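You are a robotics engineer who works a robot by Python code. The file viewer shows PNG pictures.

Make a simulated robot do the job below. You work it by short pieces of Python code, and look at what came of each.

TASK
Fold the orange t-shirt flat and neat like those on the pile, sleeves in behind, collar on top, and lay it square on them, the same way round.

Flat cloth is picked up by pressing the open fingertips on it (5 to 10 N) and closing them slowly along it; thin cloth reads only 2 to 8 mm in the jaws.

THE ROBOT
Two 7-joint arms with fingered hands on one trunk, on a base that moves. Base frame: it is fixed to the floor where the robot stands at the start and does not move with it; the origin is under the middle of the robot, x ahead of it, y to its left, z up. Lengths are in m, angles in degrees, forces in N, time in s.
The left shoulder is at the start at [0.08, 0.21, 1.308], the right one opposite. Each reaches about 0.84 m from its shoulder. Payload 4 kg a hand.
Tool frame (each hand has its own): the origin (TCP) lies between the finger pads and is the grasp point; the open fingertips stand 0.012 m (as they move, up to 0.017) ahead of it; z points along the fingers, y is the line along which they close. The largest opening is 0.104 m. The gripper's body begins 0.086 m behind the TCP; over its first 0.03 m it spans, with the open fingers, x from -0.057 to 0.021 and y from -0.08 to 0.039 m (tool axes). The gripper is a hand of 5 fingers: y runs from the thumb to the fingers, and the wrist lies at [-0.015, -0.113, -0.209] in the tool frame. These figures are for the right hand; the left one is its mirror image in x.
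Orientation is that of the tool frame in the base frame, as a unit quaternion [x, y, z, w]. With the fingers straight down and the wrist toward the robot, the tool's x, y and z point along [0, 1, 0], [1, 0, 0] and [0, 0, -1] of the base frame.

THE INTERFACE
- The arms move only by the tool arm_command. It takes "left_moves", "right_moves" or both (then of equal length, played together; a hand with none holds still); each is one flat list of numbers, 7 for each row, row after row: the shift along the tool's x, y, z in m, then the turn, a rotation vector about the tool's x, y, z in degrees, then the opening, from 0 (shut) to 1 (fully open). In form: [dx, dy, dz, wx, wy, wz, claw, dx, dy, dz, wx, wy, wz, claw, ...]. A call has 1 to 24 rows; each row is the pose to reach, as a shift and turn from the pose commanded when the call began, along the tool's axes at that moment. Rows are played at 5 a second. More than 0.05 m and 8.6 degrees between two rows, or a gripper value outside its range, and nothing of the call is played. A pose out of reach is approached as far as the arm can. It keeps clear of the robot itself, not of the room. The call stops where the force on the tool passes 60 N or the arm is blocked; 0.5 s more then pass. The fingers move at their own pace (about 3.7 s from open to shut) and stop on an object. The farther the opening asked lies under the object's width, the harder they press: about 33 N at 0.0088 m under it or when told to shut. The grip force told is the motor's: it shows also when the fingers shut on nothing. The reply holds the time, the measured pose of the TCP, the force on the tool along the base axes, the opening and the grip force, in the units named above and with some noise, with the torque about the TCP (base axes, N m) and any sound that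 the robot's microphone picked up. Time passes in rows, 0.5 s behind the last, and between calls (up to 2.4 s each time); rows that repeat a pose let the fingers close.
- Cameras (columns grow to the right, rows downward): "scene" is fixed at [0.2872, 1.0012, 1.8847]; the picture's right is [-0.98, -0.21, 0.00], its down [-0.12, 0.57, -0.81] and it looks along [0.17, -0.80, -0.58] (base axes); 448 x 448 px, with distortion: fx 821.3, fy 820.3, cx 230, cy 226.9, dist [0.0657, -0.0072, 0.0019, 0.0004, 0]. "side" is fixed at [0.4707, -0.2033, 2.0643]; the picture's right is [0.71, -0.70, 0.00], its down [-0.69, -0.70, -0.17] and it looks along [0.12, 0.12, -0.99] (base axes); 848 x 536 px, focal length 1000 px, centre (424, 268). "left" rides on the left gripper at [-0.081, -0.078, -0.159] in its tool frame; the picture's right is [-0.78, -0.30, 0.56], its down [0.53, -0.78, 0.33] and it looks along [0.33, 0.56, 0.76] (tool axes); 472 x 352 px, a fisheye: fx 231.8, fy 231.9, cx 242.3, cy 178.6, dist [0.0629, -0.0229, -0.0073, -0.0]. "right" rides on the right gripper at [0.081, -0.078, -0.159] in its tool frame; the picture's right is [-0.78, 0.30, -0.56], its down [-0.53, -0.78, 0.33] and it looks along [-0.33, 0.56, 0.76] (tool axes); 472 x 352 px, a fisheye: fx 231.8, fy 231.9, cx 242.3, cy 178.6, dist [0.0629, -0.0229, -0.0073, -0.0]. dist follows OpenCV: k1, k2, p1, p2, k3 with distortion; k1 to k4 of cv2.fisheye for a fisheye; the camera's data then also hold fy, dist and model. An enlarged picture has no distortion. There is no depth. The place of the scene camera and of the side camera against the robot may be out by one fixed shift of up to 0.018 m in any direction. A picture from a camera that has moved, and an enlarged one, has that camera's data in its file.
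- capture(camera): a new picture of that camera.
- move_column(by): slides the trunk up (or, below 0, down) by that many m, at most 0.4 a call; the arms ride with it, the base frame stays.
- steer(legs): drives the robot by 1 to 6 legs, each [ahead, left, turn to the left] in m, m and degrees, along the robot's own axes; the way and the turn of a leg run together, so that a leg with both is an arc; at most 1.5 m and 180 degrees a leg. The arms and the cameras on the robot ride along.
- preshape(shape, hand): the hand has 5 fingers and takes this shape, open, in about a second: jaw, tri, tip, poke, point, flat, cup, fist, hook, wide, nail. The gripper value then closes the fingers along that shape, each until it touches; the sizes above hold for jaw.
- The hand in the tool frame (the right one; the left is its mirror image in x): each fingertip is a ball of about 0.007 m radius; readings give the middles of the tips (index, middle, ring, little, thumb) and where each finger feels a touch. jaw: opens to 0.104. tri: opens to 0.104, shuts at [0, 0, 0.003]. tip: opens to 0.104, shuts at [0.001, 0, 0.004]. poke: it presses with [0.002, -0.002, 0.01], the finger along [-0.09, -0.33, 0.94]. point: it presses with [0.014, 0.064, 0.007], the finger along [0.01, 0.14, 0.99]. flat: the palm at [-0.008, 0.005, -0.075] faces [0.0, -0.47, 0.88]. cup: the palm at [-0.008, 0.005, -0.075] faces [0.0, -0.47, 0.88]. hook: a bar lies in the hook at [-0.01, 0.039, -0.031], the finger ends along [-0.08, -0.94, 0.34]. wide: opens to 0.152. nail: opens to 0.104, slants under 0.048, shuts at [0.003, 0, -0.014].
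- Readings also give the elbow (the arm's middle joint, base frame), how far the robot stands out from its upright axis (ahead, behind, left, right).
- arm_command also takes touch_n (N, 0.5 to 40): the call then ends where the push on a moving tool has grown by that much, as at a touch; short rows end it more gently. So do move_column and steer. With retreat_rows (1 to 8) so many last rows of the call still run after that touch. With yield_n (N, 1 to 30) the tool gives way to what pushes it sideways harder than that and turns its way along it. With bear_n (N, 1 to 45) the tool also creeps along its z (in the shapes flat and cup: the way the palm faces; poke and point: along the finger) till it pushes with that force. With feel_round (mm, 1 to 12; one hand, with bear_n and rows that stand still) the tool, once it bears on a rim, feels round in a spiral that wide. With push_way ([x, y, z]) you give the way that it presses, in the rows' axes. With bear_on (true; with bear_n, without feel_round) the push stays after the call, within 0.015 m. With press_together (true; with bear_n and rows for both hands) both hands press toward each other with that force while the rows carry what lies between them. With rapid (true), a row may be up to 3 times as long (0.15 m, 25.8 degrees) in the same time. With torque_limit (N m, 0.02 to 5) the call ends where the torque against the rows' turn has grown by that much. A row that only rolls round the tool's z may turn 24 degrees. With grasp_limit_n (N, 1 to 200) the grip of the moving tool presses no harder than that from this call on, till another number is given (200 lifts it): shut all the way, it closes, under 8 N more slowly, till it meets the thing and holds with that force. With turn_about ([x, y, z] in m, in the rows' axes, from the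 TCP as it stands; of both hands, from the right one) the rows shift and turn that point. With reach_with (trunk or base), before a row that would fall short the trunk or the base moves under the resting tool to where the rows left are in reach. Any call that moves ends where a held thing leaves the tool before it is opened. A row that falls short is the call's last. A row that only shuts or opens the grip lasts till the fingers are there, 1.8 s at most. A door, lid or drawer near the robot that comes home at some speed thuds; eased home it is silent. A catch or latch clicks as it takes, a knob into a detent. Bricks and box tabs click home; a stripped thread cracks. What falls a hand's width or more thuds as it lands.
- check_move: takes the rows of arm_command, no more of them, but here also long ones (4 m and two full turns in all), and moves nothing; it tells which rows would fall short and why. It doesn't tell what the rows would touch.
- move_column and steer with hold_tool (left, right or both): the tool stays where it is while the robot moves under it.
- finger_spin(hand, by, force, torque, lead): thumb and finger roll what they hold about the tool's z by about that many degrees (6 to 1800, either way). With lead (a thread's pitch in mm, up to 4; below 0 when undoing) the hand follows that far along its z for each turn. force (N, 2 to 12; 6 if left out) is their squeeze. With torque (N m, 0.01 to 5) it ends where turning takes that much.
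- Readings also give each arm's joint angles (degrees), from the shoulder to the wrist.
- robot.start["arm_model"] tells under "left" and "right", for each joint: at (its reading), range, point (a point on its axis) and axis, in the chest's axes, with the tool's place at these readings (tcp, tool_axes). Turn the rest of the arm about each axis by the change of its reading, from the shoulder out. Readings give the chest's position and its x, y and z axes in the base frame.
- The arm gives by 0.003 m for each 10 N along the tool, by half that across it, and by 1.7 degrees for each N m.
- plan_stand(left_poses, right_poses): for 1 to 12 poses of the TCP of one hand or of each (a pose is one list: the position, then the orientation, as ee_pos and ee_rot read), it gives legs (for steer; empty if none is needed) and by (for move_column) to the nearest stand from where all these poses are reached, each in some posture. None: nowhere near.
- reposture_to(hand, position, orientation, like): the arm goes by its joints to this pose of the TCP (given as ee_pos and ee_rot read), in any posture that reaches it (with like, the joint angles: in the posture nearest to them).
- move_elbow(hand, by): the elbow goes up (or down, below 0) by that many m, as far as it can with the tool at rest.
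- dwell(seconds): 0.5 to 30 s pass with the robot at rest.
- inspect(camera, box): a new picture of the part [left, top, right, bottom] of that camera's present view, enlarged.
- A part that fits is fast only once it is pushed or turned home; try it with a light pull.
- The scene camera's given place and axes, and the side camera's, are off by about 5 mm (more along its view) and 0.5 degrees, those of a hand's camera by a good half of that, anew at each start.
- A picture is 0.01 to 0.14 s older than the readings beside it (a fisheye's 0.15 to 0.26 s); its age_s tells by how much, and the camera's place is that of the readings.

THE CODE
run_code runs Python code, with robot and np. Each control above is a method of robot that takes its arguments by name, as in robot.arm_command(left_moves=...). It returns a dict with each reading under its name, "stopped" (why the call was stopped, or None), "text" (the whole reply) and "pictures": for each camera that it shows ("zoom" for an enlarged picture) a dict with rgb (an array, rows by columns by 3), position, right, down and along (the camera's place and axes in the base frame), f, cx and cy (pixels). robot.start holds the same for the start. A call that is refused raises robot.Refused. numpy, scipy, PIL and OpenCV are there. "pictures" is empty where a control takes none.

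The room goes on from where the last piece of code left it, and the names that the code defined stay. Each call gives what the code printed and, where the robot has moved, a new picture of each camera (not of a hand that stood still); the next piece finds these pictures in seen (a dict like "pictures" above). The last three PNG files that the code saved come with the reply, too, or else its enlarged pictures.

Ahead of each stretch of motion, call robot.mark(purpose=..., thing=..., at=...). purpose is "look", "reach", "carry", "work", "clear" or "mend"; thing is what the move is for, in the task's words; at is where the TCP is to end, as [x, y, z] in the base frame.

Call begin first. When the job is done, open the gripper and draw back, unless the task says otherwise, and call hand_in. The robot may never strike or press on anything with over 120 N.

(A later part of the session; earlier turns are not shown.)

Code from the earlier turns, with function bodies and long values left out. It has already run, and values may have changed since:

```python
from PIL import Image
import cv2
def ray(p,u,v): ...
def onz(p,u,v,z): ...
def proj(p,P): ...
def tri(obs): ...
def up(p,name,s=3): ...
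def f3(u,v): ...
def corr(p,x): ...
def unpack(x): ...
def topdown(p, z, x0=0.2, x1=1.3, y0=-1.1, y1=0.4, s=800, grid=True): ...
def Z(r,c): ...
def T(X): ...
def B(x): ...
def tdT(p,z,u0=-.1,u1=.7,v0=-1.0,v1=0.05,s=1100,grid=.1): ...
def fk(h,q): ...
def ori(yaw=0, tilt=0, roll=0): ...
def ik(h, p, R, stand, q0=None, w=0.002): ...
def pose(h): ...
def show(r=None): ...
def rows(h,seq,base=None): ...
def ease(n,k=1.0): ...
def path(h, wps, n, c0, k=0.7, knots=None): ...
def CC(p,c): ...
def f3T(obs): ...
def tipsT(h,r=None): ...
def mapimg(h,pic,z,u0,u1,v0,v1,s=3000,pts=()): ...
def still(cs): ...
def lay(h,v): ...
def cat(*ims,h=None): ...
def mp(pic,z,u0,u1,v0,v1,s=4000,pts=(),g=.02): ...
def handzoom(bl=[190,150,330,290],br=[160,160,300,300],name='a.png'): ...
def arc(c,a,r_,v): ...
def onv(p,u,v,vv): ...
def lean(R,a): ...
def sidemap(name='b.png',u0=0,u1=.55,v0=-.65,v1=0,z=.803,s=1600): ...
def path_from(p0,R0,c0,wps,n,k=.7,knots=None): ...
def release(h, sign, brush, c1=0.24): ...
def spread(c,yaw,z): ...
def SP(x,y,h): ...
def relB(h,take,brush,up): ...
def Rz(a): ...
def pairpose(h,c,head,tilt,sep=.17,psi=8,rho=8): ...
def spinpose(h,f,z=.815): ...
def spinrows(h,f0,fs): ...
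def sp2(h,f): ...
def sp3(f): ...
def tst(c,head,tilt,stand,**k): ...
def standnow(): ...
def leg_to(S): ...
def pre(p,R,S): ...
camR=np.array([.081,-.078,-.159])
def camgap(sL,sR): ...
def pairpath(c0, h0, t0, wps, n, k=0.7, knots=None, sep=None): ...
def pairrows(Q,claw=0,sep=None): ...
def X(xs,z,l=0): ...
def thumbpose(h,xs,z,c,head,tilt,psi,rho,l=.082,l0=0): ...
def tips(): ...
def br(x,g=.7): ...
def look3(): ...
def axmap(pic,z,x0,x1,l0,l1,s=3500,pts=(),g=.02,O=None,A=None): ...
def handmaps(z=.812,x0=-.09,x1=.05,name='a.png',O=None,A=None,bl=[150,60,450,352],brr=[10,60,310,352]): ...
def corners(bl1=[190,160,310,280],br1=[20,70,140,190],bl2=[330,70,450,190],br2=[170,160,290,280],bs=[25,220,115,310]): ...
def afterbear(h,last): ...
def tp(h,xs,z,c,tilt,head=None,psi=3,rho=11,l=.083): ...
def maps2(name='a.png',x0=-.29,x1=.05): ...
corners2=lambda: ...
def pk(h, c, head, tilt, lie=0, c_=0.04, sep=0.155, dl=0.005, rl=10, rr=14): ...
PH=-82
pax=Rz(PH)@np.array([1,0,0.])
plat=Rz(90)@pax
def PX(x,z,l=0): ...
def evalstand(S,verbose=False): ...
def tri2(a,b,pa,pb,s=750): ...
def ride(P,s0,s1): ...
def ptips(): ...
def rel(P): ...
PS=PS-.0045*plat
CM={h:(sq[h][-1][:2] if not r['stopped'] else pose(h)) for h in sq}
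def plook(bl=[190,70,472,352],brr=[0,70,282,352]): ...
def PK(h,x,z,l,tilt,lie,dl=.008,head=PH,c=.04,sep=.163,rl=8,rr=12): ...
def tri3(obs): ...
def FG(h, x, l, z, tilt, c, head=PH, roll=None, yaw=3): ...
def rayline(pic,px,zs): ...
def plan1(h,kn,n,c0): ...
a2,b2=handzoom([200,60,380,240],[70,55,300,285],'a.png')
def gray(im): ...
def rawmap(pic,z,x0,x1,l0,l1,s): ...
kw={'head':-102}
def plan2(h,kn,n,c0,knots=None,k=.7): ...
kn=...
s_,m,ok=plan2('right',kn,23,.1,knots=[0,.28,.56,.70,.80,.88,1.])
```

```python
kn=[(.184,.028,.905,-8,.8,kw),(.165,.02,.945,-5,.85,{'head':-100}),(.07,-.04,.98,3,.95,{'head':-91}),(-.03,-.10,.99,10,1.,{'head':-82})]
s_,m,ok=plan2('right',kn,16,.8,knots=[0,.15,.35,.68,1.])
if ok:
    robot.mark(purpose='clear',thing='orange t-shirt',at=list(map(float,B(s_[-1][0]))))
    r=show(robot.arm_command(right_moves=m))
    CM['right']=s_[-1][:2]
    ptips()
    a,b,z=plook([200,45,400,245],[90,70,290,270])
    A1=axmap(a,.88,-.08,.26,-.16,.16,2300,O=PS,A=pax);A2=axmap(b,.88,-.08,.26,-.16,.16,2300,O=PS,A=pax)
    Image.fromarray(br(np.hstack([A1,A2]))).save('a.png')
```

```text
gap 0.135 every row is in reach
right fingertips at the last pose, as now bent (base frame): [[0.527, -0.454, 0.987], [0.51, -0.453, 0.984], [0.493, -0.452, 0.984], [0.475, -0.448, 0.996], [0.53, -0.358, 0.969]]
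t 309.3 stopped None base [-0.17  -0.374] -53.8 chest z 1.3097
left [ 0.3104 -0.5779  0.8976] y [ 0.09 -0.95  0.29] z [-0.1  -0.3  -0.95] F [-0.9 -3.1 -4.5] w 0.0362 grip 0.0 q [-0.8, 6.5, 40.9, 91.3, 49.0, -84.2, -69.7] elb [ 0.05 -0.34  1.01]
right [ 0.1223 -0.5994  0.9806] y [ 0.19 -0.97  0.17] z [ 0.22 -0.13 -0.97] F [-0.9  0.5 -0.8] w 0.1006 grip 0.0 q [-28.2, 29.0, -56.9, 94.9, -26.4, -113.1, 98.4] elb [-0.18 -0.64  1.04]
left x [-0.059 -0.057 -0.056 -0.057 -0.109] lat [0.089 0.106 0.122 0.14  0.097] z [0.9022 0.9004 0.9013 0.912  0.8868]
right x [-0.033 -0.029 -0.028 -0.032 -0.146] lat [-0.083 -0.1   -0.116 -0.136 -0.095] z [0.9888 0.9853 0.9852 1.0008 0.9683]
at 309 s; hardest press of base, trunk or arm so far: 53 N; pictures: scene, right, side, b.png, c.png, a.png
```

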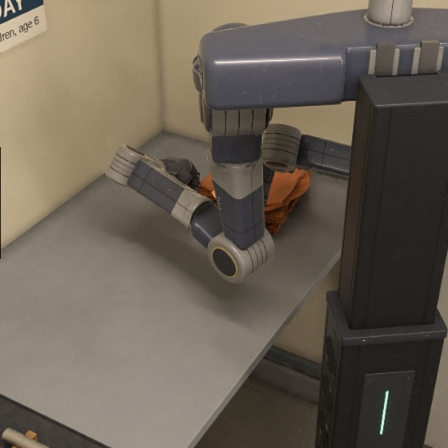

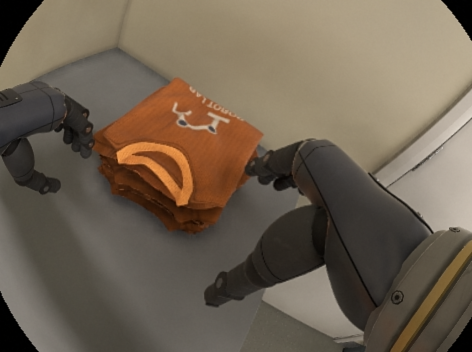

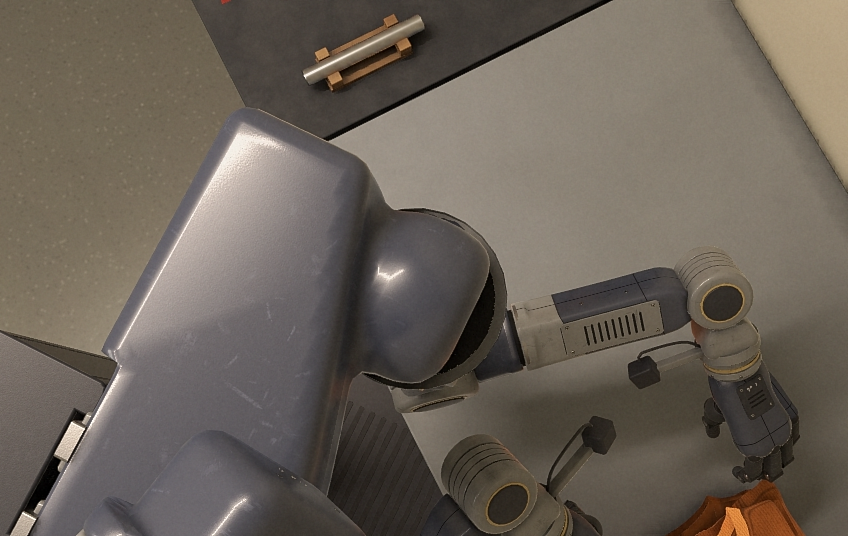

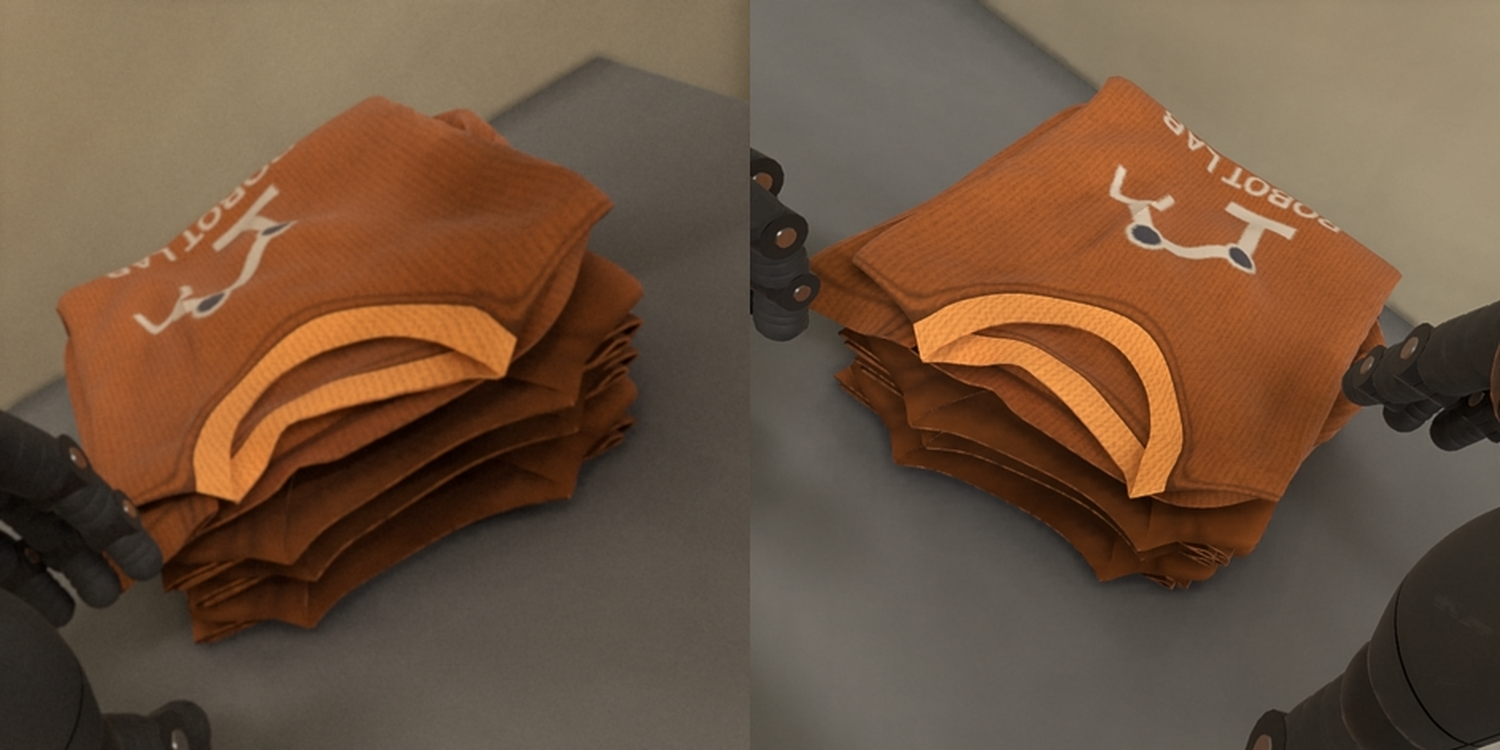

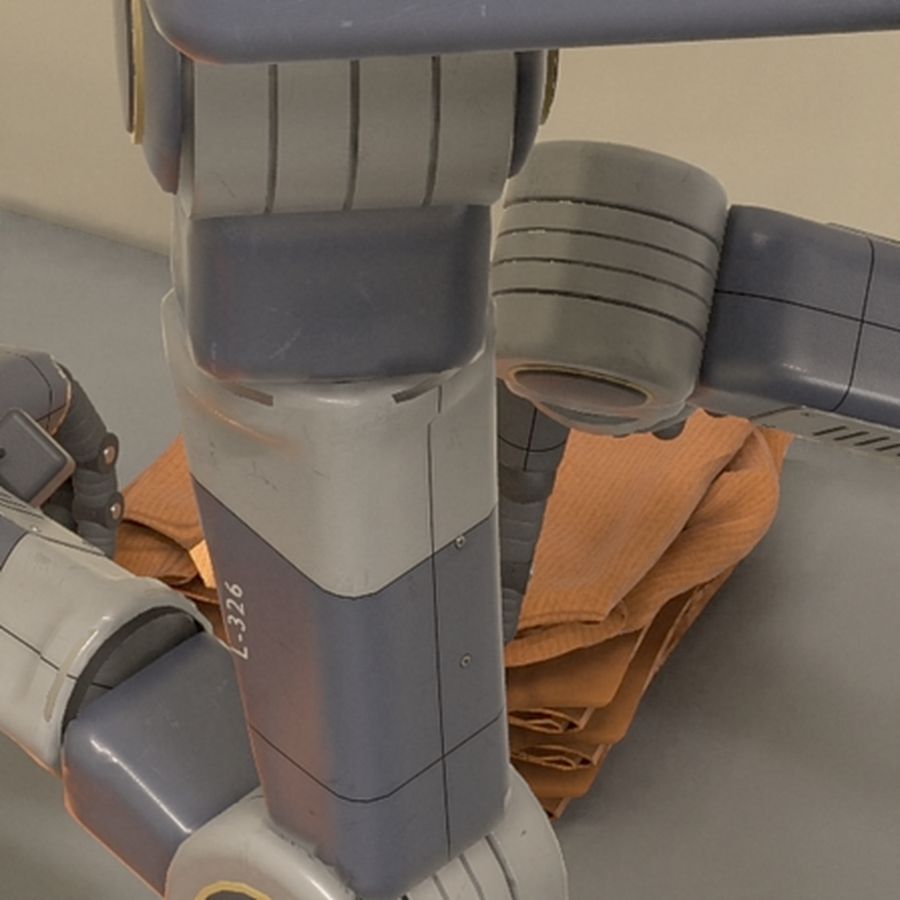

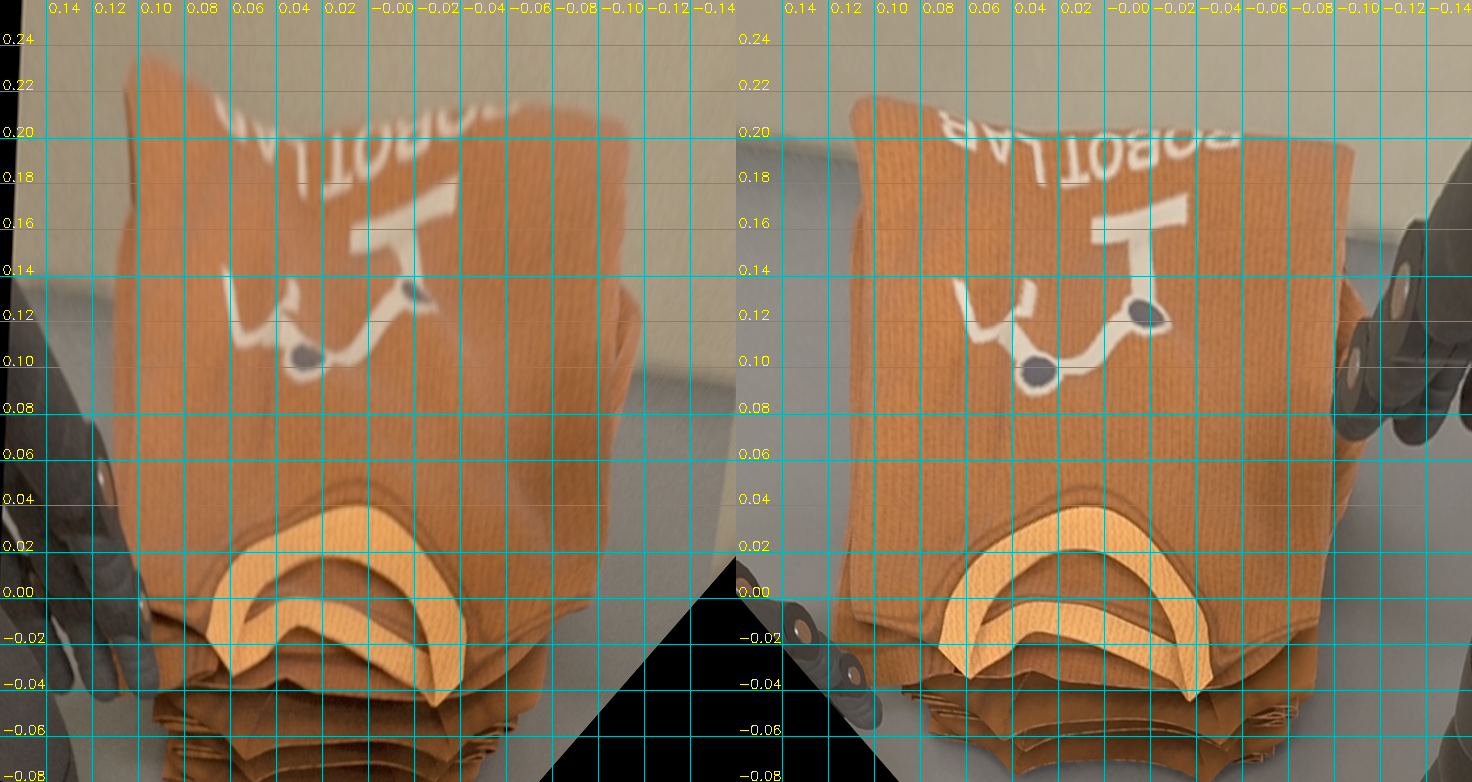

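```python
for nm,pa,pb in [('collar tipL',(240,501),(925,362)),('collar tipR',(504,377),(1133,497)),('shoulder R',(611,206),(1281,499)),('shoulder L',(133,502),(853,263)),('dot1',(209,302),(1146,235)),('dot2',(275,229),(1241,258)),('far L',(60,298),(1112,77)),('far R',(375,96),(1402,273)),('hem L',(127,588),(815,312)),('pile tipL',(289,566),(908,427)),('pile tipR',(577,395),(1140,548)),('pile sh R',(642,290),(1243,556))]:
    P,res=tri2(a,b,pa,pb);print(nm,rel(P),res)
z=robot.inspect(camera='scene',box=[255,150,330,240])['pictures']['zoom'];zc=CC(z,'scene')
Image.fromarray(br(z['rgb'])).resize((int(z['rgb'].shape[1]*2),int(z['rgb'].shape[0]*2)),Image.LANCZOS).save('c.png');print(z['rgb'].shape)
a3,b3=handzoom([290,55,370,135],[215,115,285,205],'a.png')
sd=robot.inspect(camera='side',box=[640,440,848,536])['pictures']['zoom']
Image.fromarray(br(axmap(CC(sd,'side'),.865,-.08,.12,-.06,.16,3500,O=PS,A=pax))).save('b.png')
```

```text
collar tipL [-0.034  0.058  0.88 ] [0.0004, 0.0004]
collar tipR [-0.033 -0.037  0.865] [0.0014, 0.0014]
shoulder R [-0.01  -0.093  0.884] [0.0017, 0.0017]
shoulder L [-0.028  0.09   0.902] [0.0027, 0.0027]
dot1 [0.093 0.027 0.886] [0.0005, 0.0005]
dot2 [ 0.118 -0.019  0.885] [0.0009, 0.0009]
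far L [0.177 0.095 0.9  ] [0.0014, 0.0014]
far R [ 0.19  -0.108  0.884] [0.0002, 0.0002]
hem L [-0.027  0.111  0.864] [0.0021, 0.0021]
pile tipL [-0.047  0.055  0.853] [0.0011, 0.0011]
pile tipR [-0.048 -0.05   0.855] [0.0015, 0.0015]
pile sh R [-0.027 -0.09   0.858] [0.0039, 0.0039]
(448, 448, 3)
at 309 s; hardest press of base, trunk or arm so far: 53 N; pictures: c.png, a.png, b.png
```

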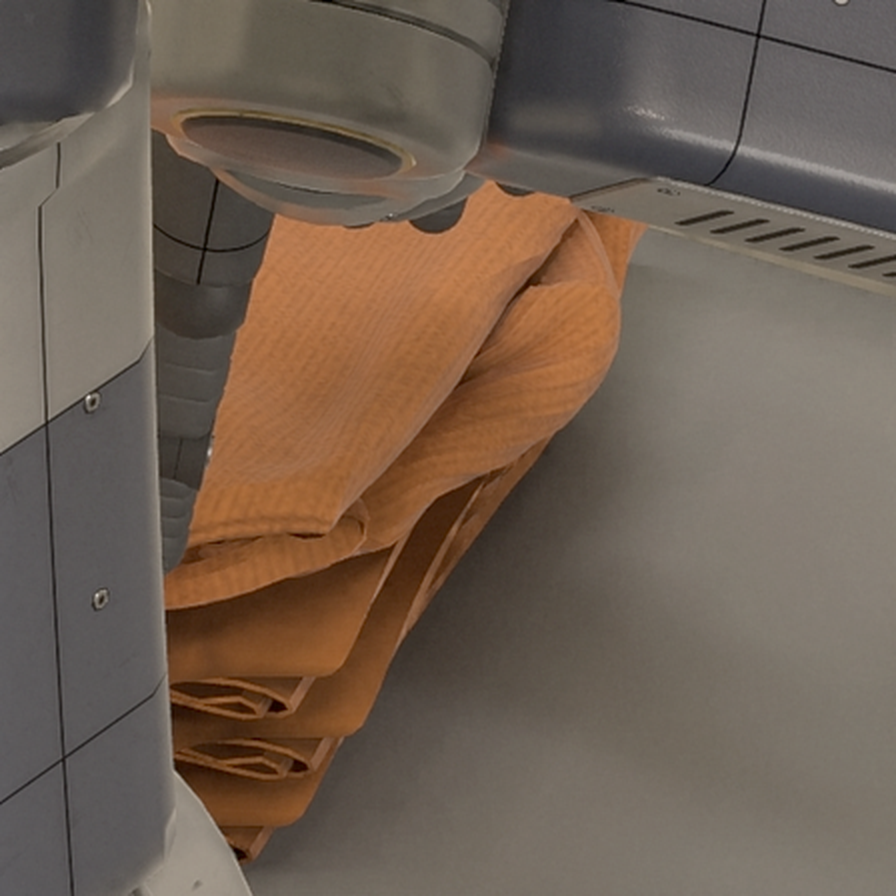

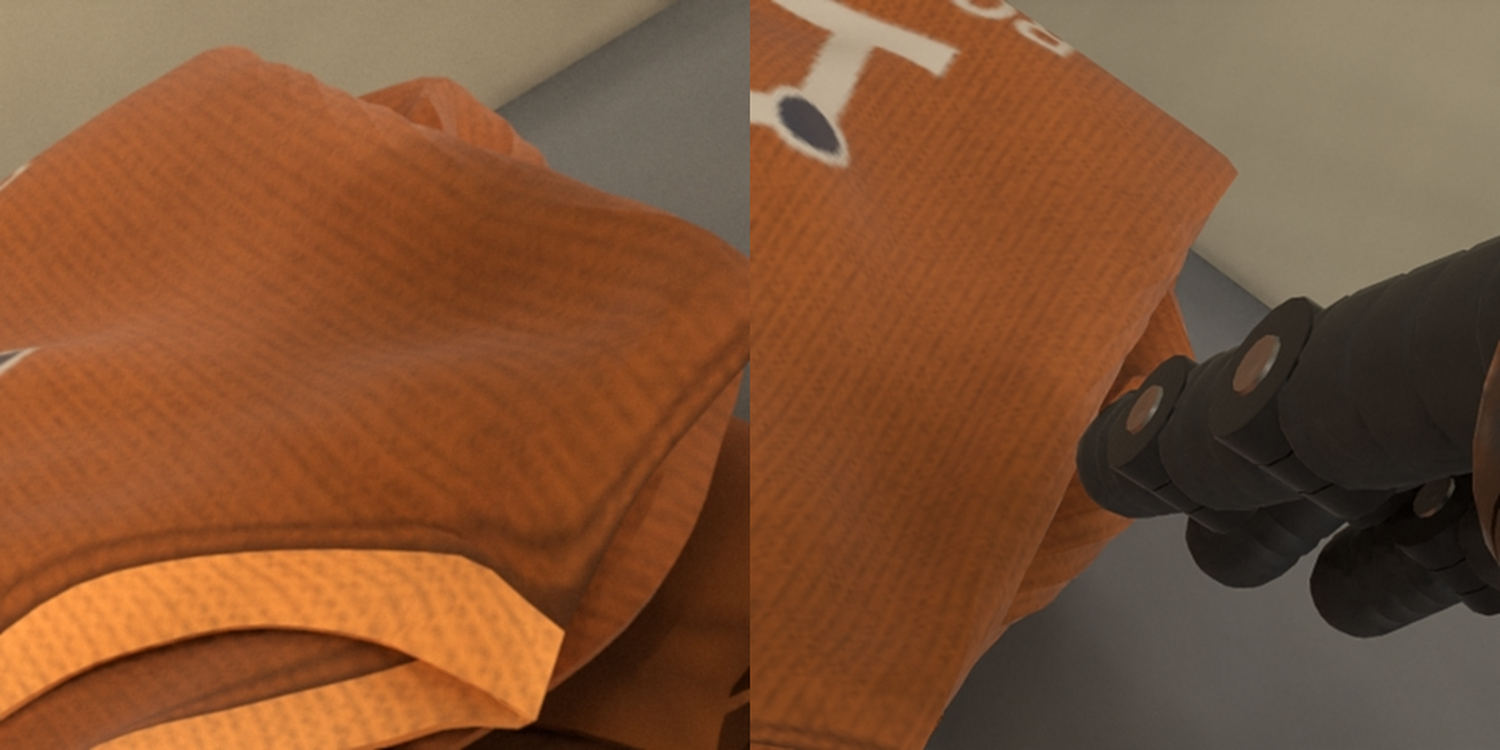

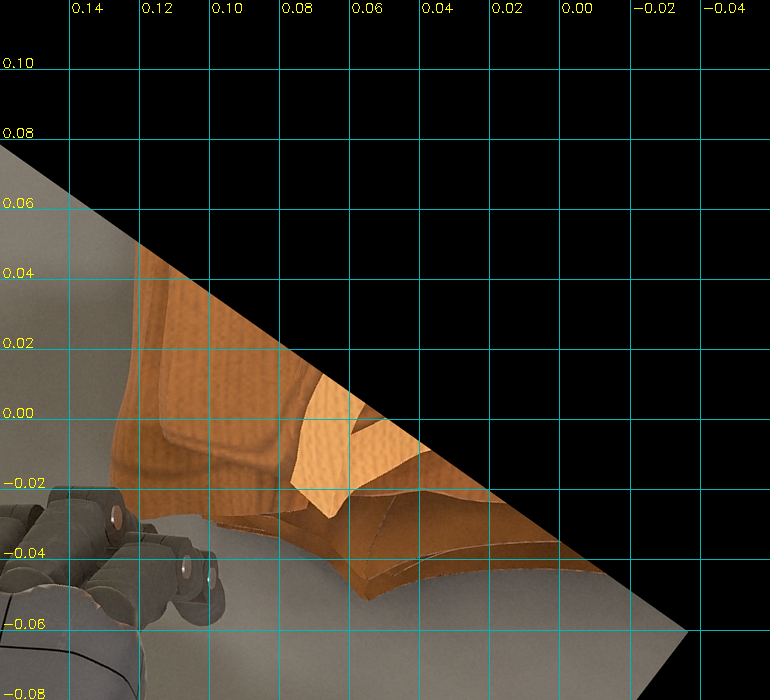

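```python
def rl(pic,px,zs,S):
    return [tuple(float(v) for v in rel(T(onz(pic,px[0]*pic['rgb'].shape[1]/S,px[1]*pic['rgb'].shape[0]/S,zz)))) for zz in zs]
for nm,px in [('peak',(582,212)),('outer',(620,320)),('low',(560,432)),('notch',(530,287)),('near',(440,497)),('sh R',(332,532)),('pile sh',(340,670))]:
    print(nm,rl(zc,px,(.85,.86,.87,.88),896))
for nm,px in [('peak',(1172,290)),('outer',(1195,360)),('low',(1130,520)),('near',(1005,625))]:
    print('R',nm,rl(b3,(px[0]-750,px[1]),(.85,.86,.87,.88),750))
for nm,px in [('peak',(440,78)),('outer',(545,160))]:
    print('L',nm,rl(a3,px,(.85,.86,.87,.88),750))
k3=a3['rgb'].shape[1]/750;kz=448/896
print(tri3([(a3,435*k3,80*k3),(b3,422*k3,290*k3),(zc,582*kz,212*kz)]))
z2=robot.inspect(camera='scene',box=[285,160,320,205])['pictures']['zoom']
Image.fromarray(br(z2['rgb'])).resize((900,900),Image.LANCZOS).save('c.png')
```

```text
peak [(0.189, -0.086, 0.85), (0.173, -0.091, 0.86), (0.158, -0.095, 0.87), (0.142, -0.099, 0.88)]
outer [(0.146, -0.109, 0.85), (0.13, -0.114, 0.86), (0.115, -0.118, 0.87), (0.1, -0.122, 0.88)]
low [(0.094, -0.111, 0.85), (0.079, -0.115, 0.86), (0.064, -0.119, 0.87), (0.049, -0.123, 0.88)]
notch [(0.152, -0.085, 0.85), (0.136, -0.089, 0.86), (0.121, -0.094, 0.87), (0.105, -0.098, 0.88)]
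near [(0.057, -0.093, 0.85), (0.043, -0.098, 0.86), (0.028, -0.102, 0.87), (0.014, -0.106, 0.88)]
sh R [(0.034, -0.075, 0.85), (0.02, -0.08, 0.86), (0.006, -0.084, 0.87), (-0.009, -0.088, 0.88)]
pile sh [(-0.018, -0.095, 0.85), (-0.031, -0.099, 0.86), (-0.045, -0.103, 0.87), (-0.059, -0.107, 0.88)]
R peak [(0.18, -0.111, 0.85), (0.166, -0.109, 0.86), (0.153, -0.107, 0.87), (0.14, -0.105, 0.88)]
R outer [(0.16, -0.123, 0.85), (0.148, -0.121, 0.86), (0.135, -0.118, 0.87), (0.123, -0.115, 0.88)]
R low [(0.1, -0.122, 0.85), (0.089, -0.119, 0.86), (0.079, -0.117, 0.87), (0.069, -0.114, 0.88)]
R near [(0.054, -0.105, 0.85), (0.046, -0.103, 0.86), (0.037, -0.101, 0.87), (0.028, -0.099, 0.88)]
L peak [(0.186, -0.15, 0.85), (0.165, -0.139, 0.86), (0.143, -0.129, 0.87), (0.122, -0.118, 0.88)]
L outer [(0.126, -0.137, 0.85), (0.108, -0.127, 0.86), (0.09, -0.117, 0.87), (0.071, -0.107, 0.88)]
(array([ 0.115, -0.106,  0.893]), [0.01, 0.0071, 0.0037])
at 309 s; hardest press of base, trunk or arm so far: 53 N; pictures: c.png
```

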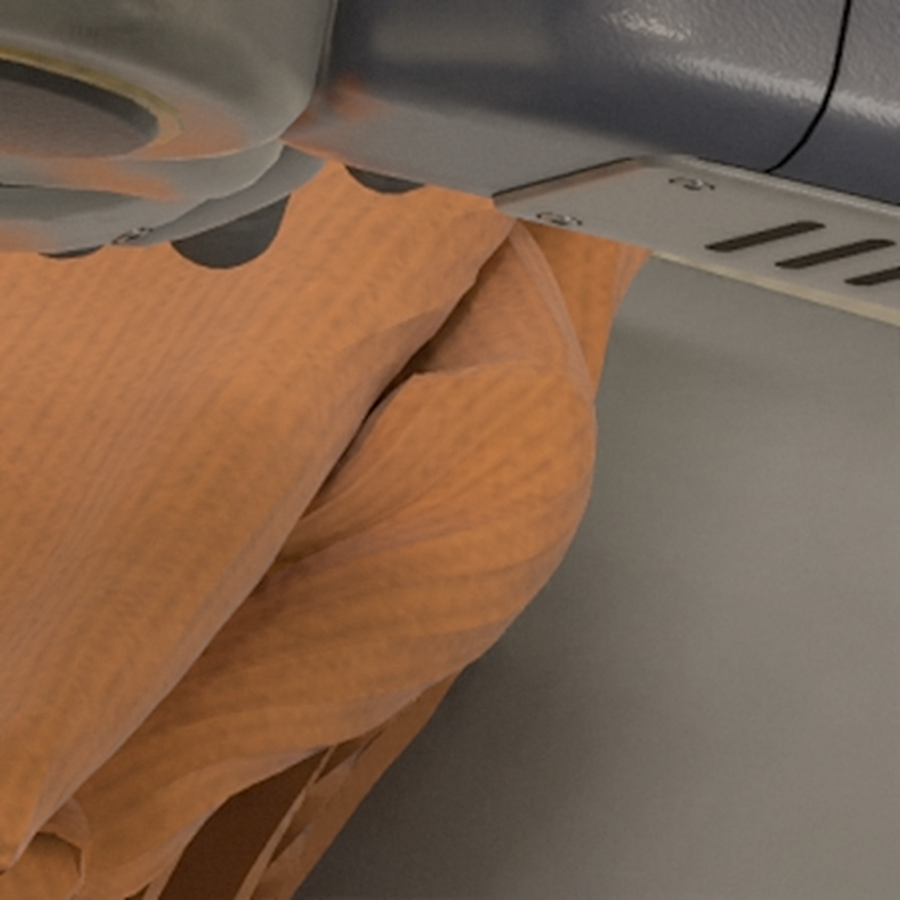

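```python
def FI(h,x,l,z,tilt,c,head=PH,roll=None,yaw=-6):
    s=1 if h=='left' else -1;H=Rz(head)
    if roll is None: roll=8 if h=='left' else 12
    R=H@lean(ori(-s*yaw,0,-s*roll),tilt)
    return PX(x,z,l)-R@np.array([-s*.006,.007+.052*c,.004]),R
kn={'left':[(-.03,.125,.918,11,.36,0),(.03,.152,.905,4,.36,-5),(.04,.150,.872,2,.36,-6),(.04,.138,.867,2,.36,-6),(.04,.111,.867,2,.36,-6)],
    'right':[(.04,-.12,.975,6,.7,0),(.11,-.148,.925,3,.4,-5),(.125,-.148,.875,2,.36,-6),(.125,-.136,.869,2,.36,-6),(.125,-.109,.869,2,.36,-6)]}
sq={};mv={}
for h in CM:
    tg=[FI(h,x,l,z,t,c,yaw=y)+(c,) for x,l,z,t,c,y in kn[h]]
    sq[h]=path_from(CM[h][0],CM[h][1],.36 if h=='left' else 1.,tg,24,knots=[0,.24,.5,.7,.8,1.])
    mv[h]=rows(h,sq[h],base=CM[h]);s=1 if h=='left' else -1
    print(h)
    for p,R,c in sq[h]: print([tuple(float(v) for v in rel(p+R@np.array(q))) for q in ([-s*.006,.007+.052*c,.004],[s*.028,.008+.052*c,0],[0,-.008-.052*c,.003])],round(c,2))
print(min(camgap(sq['left'],sq['right'])))
print(robot.check_move(left_moves=mv['left'],right_moves=mv['right'])['text'])
```

```text
left
[(-0.058, 0.092, 0.908), (-0.056, 0.126, 0.908), (-0.108, 0.101, 0.894)] 0.36
[(-0.056, 0.096, 0.91), (-0.054, 0.13, 0.91), (-0.106, 0.104, 0.896)] 0.36
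[(-0.053, 0.1, 0.912), (-0.051, 0.135, 0.912), (-0.104, 0.108, 0.899)] 0.36
[(-0.05, 0.106, 0.915), (-0.047, 0.14, 0.914), (-0.1, 0.113, 0.902)] 0.36
[(-0.045, 0.112, 0.916), (-0.043, 0.146, 0.916), (-0.095, 0.119, 0.904)] 0.36
[(-0.038, 0.118, 0.918), (-0.037, 0.152, 0.917), (-0.09, 0.124, 0.907)] 0.36
[(-0.031, 0.124, 0.918), (-0.03, 0.158, 0.918), (-0.083, 0.13, 0.908)] 0.36
[(-0.022, 0.131, 0.917), (-0.021, 0.165, 0.917), (-0.074, 0.136, 0.908)] 0.36
[(-0.008, 0.138, 0.915), (-0.008, 0.172, 0.915), (-0.06, 0.142, 0.908)] 0.36
[(0.008, 0.145, 0.913), (0.007, 0.179, 0.912), (-0.045, 0.148, 0.906)] 0.36
[(0.022, 0.15, 0.909), (0.02, 0.184, 0.908), (-0.031, 0.153, 0.904)] 0.36
[(0.03, 0.152, 0.905), (0.028, 0.186, 0.904), (-0.023, 0.153, 0.901)] 0.36
[(0.034, 0.151, 0.898), (0.032, 0.186, 0.897), (-0.019, 0.153, 0.895)] 0.36
[(0.037, 0.151, 0.886), (0.035, 0.185, 0.885), (-0.016, 0.152, 0.884)] 0.36
[(0.039, 0.15, 0.876), (0.037, 0.185, 0.875), (-0.014, 0.151, 0.874)] 0.36
[(0.04, 0.149, 0.871), (0.038, 0.183, 0.87), (-0.012, 0.15, 0.869)] 0.36
[(0.04, 0.143, 0.868), (0.038, 0.177, 0.867), (-0.013, 0.143, 0.866)] 0.36
[(0.04, 0.136, 0.867), (0.037, 0.17, 0.866), (-0.013, 0.137, 0.865)] 0.36
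[(0.04, 0.13, 0.867), (0.037, 0.165, 0.866), (-0.013, 0.131, 0.865)] 0.36
[(0.04, 0.125, 0.867), (0.037, 0.159, 0.866), (-0.013, 0.126, 0.865)] 0.36
[(0.04, 0.121, 0.867), (0.037, 0.155, 0.866), (-0.013, 0.121, 0.865)] 0.36
[(0.04, 0.117, 0.867), (0.037, 0.151, 0.866), (-0.013, 0.117, 0.865)] 0.36
[(0.04, 0.113, 0.867), (0.037, 0.147, 0.866), (-0.013, 0.114, 0.865)] 0.36
[(0.04, 0.111, 0.867), (0.037, 0.145, 0.866), (-0.013, 0.112, 0.865)] 0.36
right
[(-0.026, -0.086, 0.993), (-0.023, -0.12, 0.99), (-0.141, -0.098, 0.973)] 0.98
[(-0.019, -0.09, 0.992), (-0.016, -0.124, 0.989), (-0.131, -0.101, 0.973)] 0.95
[(-0.011, -0.095, 0.99), (-0.008, -0.129, 0.987), (-0.119, -0.105, 0.973)] 0.92
[(-0.0, -0.1, 0.988), (0.002, -0.134, 0.985), (-0.105, -0.11, 0.972)] 0.87
[(0.012, -0.106, 0.985), (0.014, -0.14, 0.982), (-0.088, -0.115, 0.971)] 0.82
[(0.024, -0.113, 0.981), (0.026, -0.147, 0.978), (-0.07, -0.12, 0.969)] 0.77
[(0.038, -0.119, 0.976), (0.039, -0.153, 0.973), (-0.051, -0.125, 0.966)] 0.71
[(0.053, -0.126, 0.97), (0.054, -0.16, 0.967), (-0.03, -0.13, 0.962)] 0.65
[(0.07, -0.133, 0.961), (0.07, -0.167, 0.958), (-0.006, -0.136, 0.954)] 0.59
[(0.088, -0.14, 0.95), (0.087, -0.174, 0.947), (0.018, -0.142, 0.945)] 0.53
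[(0.102, -0.145, 0.938), (0.101, -0.179, 0.934), (0.038, -0.147, 0.933)] 0.46
[(0.11, -0.148, 0.925), (0.108, -0.182, 0.922), (0.053, -0.149, 0.922)] 0.4
[(0.116, -0.149, 0.91), (0.114, -0.183, 0.907), (0.061, -0.15, 0.907)] 0.39
[(0.122, -0.149, 0.894), (0.119, -0.183, 0.89), (0.067, -0.15, 0.891)] 0.38
[(0.125, -0.149, 0.88), (0.122, -0.183, 0.877), (0.071, -0.149, 0.878)] 0.37
[(0.125, -0.147, 0.873), (0.123, -0.181, 0.87), (0.072, -0.148, 0.871)] 0.36
[(0.125, -0.14, 0.87), (0.123, -0.175, 0.867), (0.072, -0.141, 0.868)] 0.36
[(0.125, -0.134, 0.869), (0.123, -0.168, 0.866), (0.072, -0.135, 0.867)] 0.36
[(0.125, -0.128, 0.869), (0.123, -0.162, 0.866), (0.072, -0.129, 0.867)] 0.36
[(0.125, -0.123, 0.869), (0.123, -0.157, 0.866), (0.072, -0.124, 0.867)] 0.36
[(0.125, -0.119, 0.869), (0.123, -0.153, 0.866), (0.072, -0.119, 0.867)] 0.36
[(0.125, -0.115, 0.869), (0.123, -0.149, 0.866), (0.072, -0.115, 0.867)] 0.36
[(0.125, -0.111, 0.869), (0.123, -0.145, 0.866), (0.072, -0.112, 0.867)] 0.36
[(0.125, -0.109, 0.869), (0.123, -0.143, 0.866), (0.072, -0.11, 0.867)] 0.36
0.136
every row is in reach
left fingertips at the last pose, as now bent (base frame): [[0.705, -0.566, 0.862], [0.722, -0.567, 0.859], [0.738, -0.569, 0.86], [0.756, -0.571, 0.871], [0.714, -0.514, 0.86]]
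right fingertips at the last pose, as now bent (base frame): [[0.468, -0.646, 0.867], [0.451, -0.644, 0.863], [0.435, -0.641, 0.863], [0.417, -0.632, 0.878], [0.492, -0.532, 0.862]]
at 309 s; hardest press of base, trunk or arm so far: 53 N; pictures: scene, side
```

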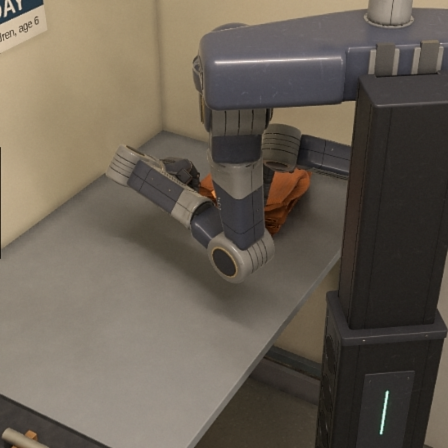

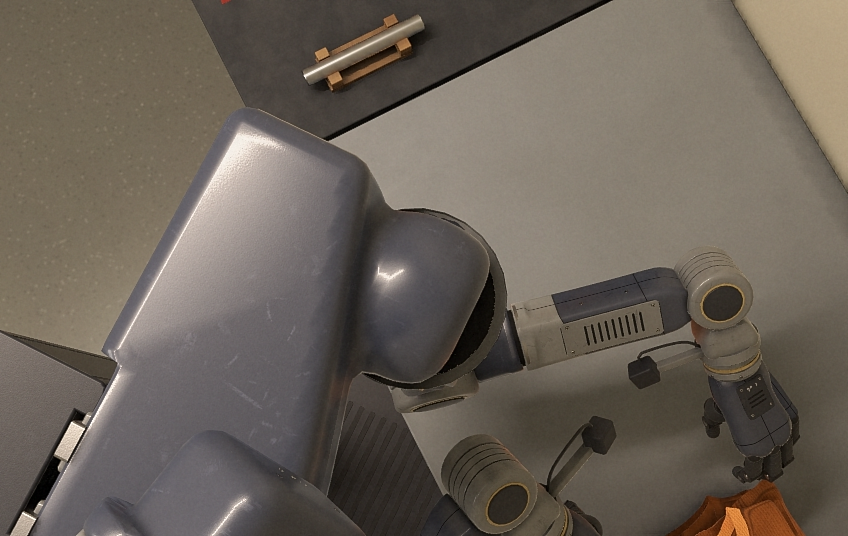

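```python
robot.mark(purpose='work',thing='orange t-shirt',at=list(map(float,B(sq['right'][-1][0]))))
r=show(robot.arm_command(left_moves=mv['left'],right_moves=mv['right']))
for h in sq: CM[h]=(sq[h][-1][0],sq[h][-1][1])
ptips()
a,b,z=plook([190,40,472,322],[0,70,282,352])
```

```text
t 314.4 stopped None base [-0.17  -0.374] -53.8 chest z 1.3093
left [ 0.3423 -0.6729  0.8647] y [ 0.24 -0.97  0.04] z [-0.13 -0.07 -0.99] F [ 2.7 -1.7 -1. ] w 0.0363 grip 0.0 q [-6.8, 23.5, 35.0, 74.2, 21.9, -73.8, -50.2] elb [ 0.09 -0.41  1.03]
right [ 0.1292 -0.7888  0.8662] y [ 0.04 -1.    0.04] z [ 0.21 -0.03 -0.98] F [-1.7  1.  -1.8] w 0.037 grip 0.0 q [-2.2, 24.4, -50.6, 76.8, -20.0, -79.2, 91.8] elb [-0.23 -0.66  1.03]
left x [ 0.041  0.04   0.038  0.038 -0.012] lat [0.111 0.128 0.144 0.162 0.112] z [0.8628 0.8604 0.8609 0.8714 0.8605]
right x [0.126 0.124 0.123 0.122 0.073] lat [-0.109 -0.125 -0.141 -0.16  -0.109] z [0.8645 0.8611 0.8616 0.8701 0.8625]
at 315 s; hardest press of base, trunk or arm so far: 53 N; pictures: scene, right, left, side, b.png, c.png
```

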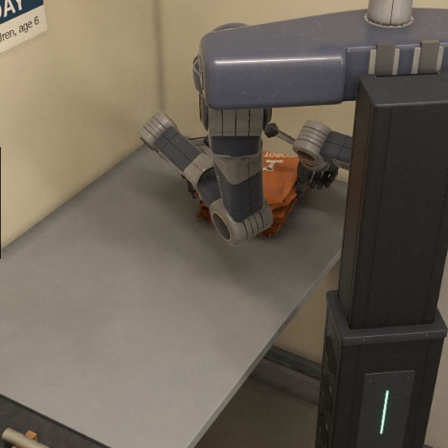

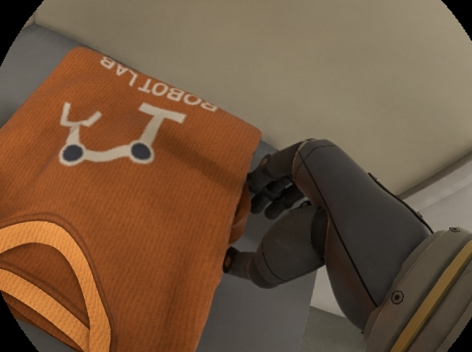

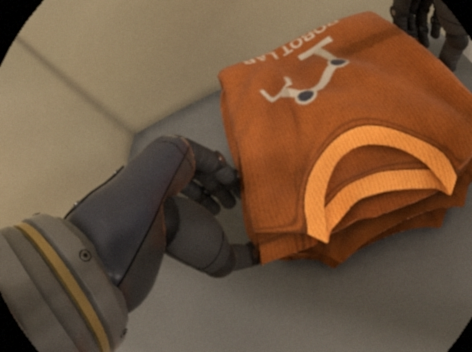

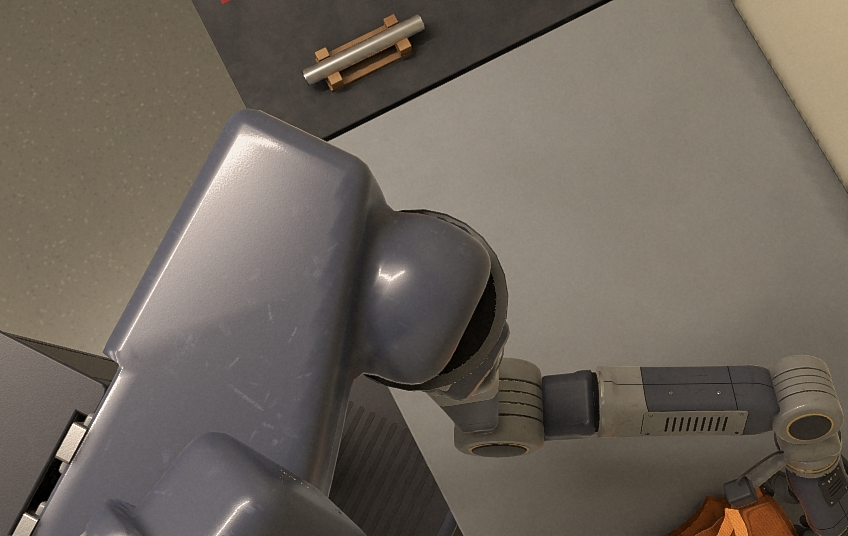

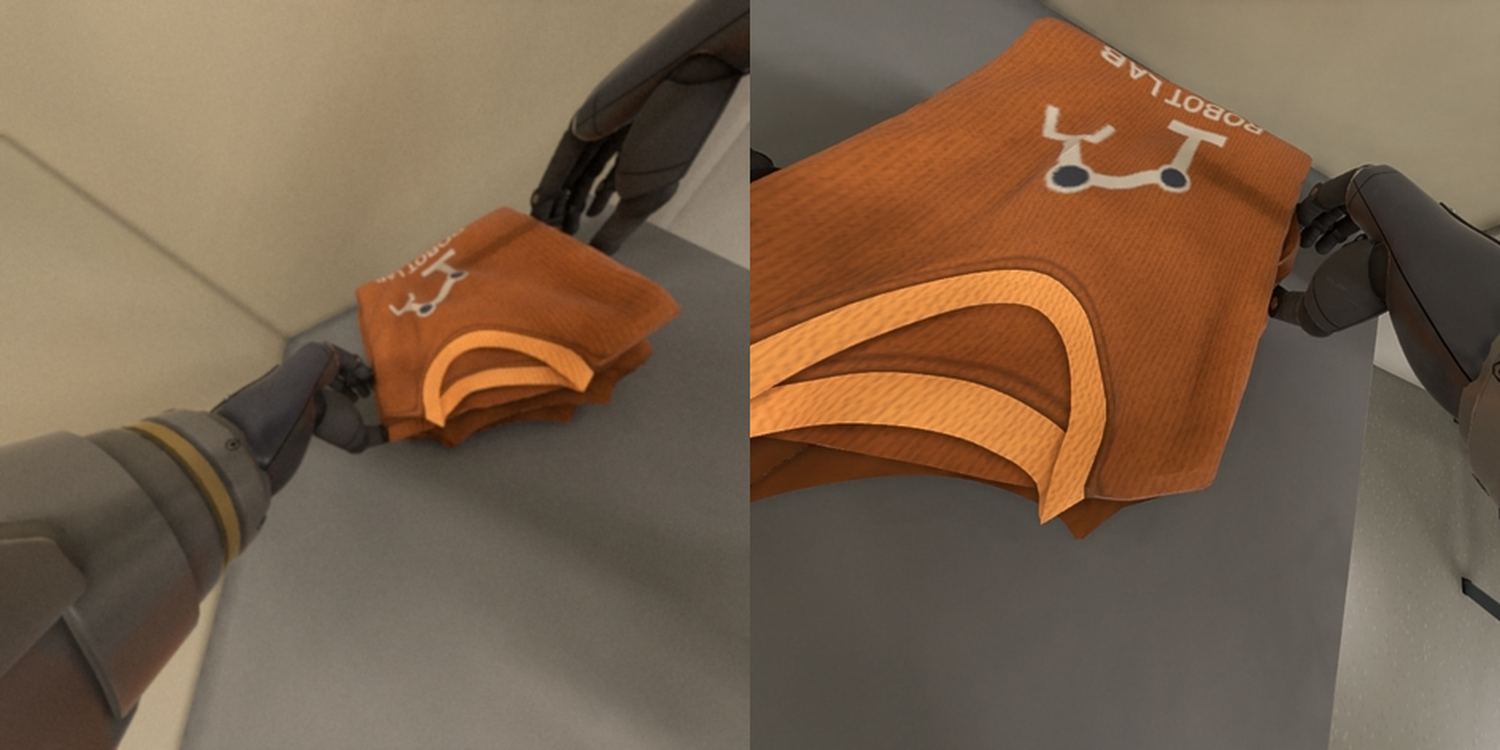

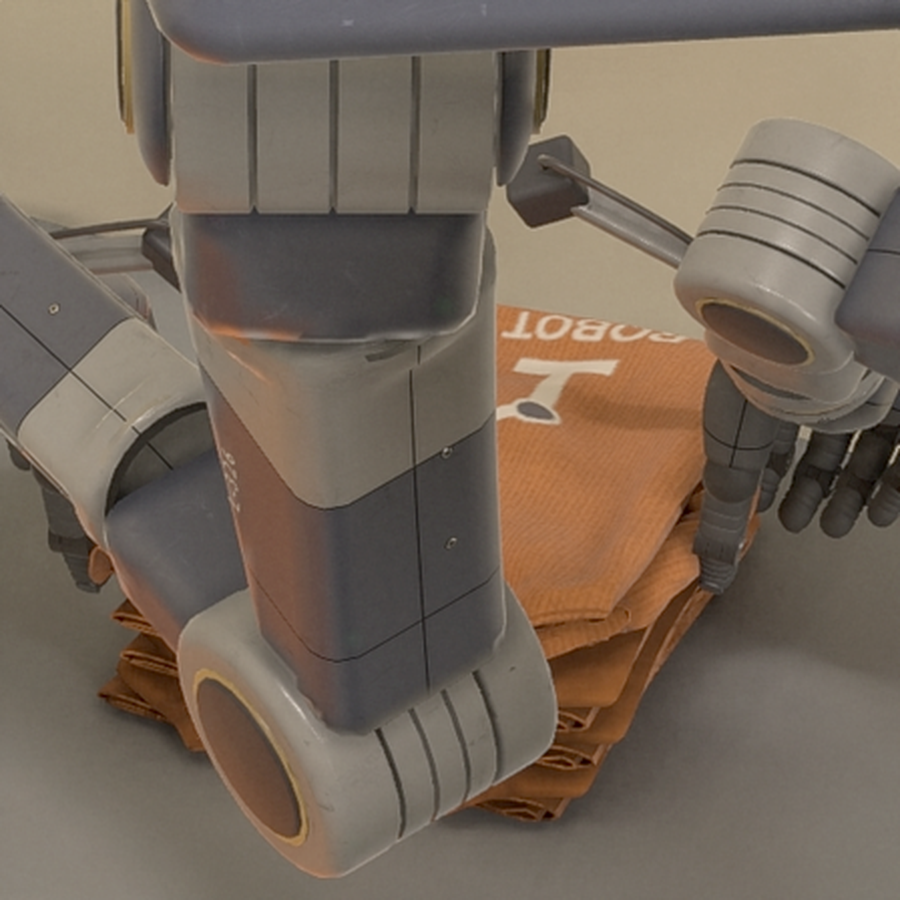

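```python
kn={'left':[(.04,.135,.869,2,.36,-6),(.038,.16,.895,2,.45,-6),(.02,.18,.965,4,.8,-4),(-.01,.19,1.02,6,1.,-3)],
    'right':[(.125,-.133,.871,2,.36,-6),(.12,-.158,.897,2,.45,-6),(.085,-.178,.965,3,.8,-4),(.04,-.185,1.02,4,1.,-3)]}
sq={};mv={}
for h in CM:
    tg=[FI(h,x,l,z,t,c,yaw=y)+(c,) for x,l,z,t,c,y in kn[h]]
    sq[h]=path_from(CM[h][0],CM[h][1],.36,tg,17,knots=[0,.17,.36,.7,1.])
    mv[h]=rows(h,sq[h],base=CM[h])
print(min(camgap(sq['left'],sq['right'])))
ck=robot.check_move(left_moves=mv['left'],right_moves=mv['right'])['text'];print(ck[:300])
if ck.startswith('every'):
    robot.mark(purpose='clear',thing='orange t-shirt',at=list(map(float,B(sq['right'][-1][0]))))
    r=show(robot.arm_command(left_moves=mv['left'],right_moves=mv['right']))
    for h in sq: CM[h]=(sq[h][-1][0],sq[h][-1][1])
    ptips()
    a,b,z=plook([250,90,440,280],[30,110,240,320])
    A1=axmap(a,.88,-.08,.26,-.16,.16,2300,O=PS,A=pax);A2=axmap(b,.88,-.08,.26,-.16,.16,2300,O=PS,A=pax)
    Image.fromarray(br(np.hstack([A1,A2]))).save('a.png')
```

```text
0.142
every row is in reach
left fingertips at the last pose, as now bent (base frame): [[0.795, -0.496, 1.011], [0.812, -0.498, 1.008], [0.828, -0.5, 1.009], [0.845, -0.502, 1.02], [0.807, -0.444, 1.005]]
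right fingertips at the last pose, as now bent (base frame): [[0.421, -0.488, 1.013], [0.405, -0.483
t 318.5 stopped None base [-0.17  -0.374] -53.8 chest z 1.3098
left [ 0.4087 -0.579   1.0113] y [ 0.2  -0.98  0.1 ] z [-0.13 -0.13 -0.98] F [-0.9 -4.2 -2.2] w 0.1031 grip 0.0 q [11.1, 37.1, 36.9, 85.7, 22.4, -105.9, -58.0] elb [ 0.16 -0.44  1.06]
right [ 0.0381 -0.682   1.0141] y [ 0.09 -0.99  0.07] z [ 0.21 -0.05 -0.98] F [-1.5  0.4 -2. ] w 0.1021 grip 0.1 q [-4.5, 16.9, -57.1, 117.1, -30.1, -113.6, 81.3] elb [-0.26 -0.63  1.02]
left x [-0.012 -0.011 -0.012 -0.017 -0.127] lat [0.19  0.208 0.226 0.242 0.19 ] z [1.0149 1.0109 1.0142 1.0281 1.0033]
right x [ 0.038  0.04   0.04   0.036 -0.079] lat [-0.184 -0.2   -0.218 -0.236 -0.184] z [1.0159 1.0118 1.0124 1.0272 1.0079]
at 318 s; hardest press of base, trunk or arm so far: 53 N; pictures: scene, right, left, side, b.png, c.png, a.png
```

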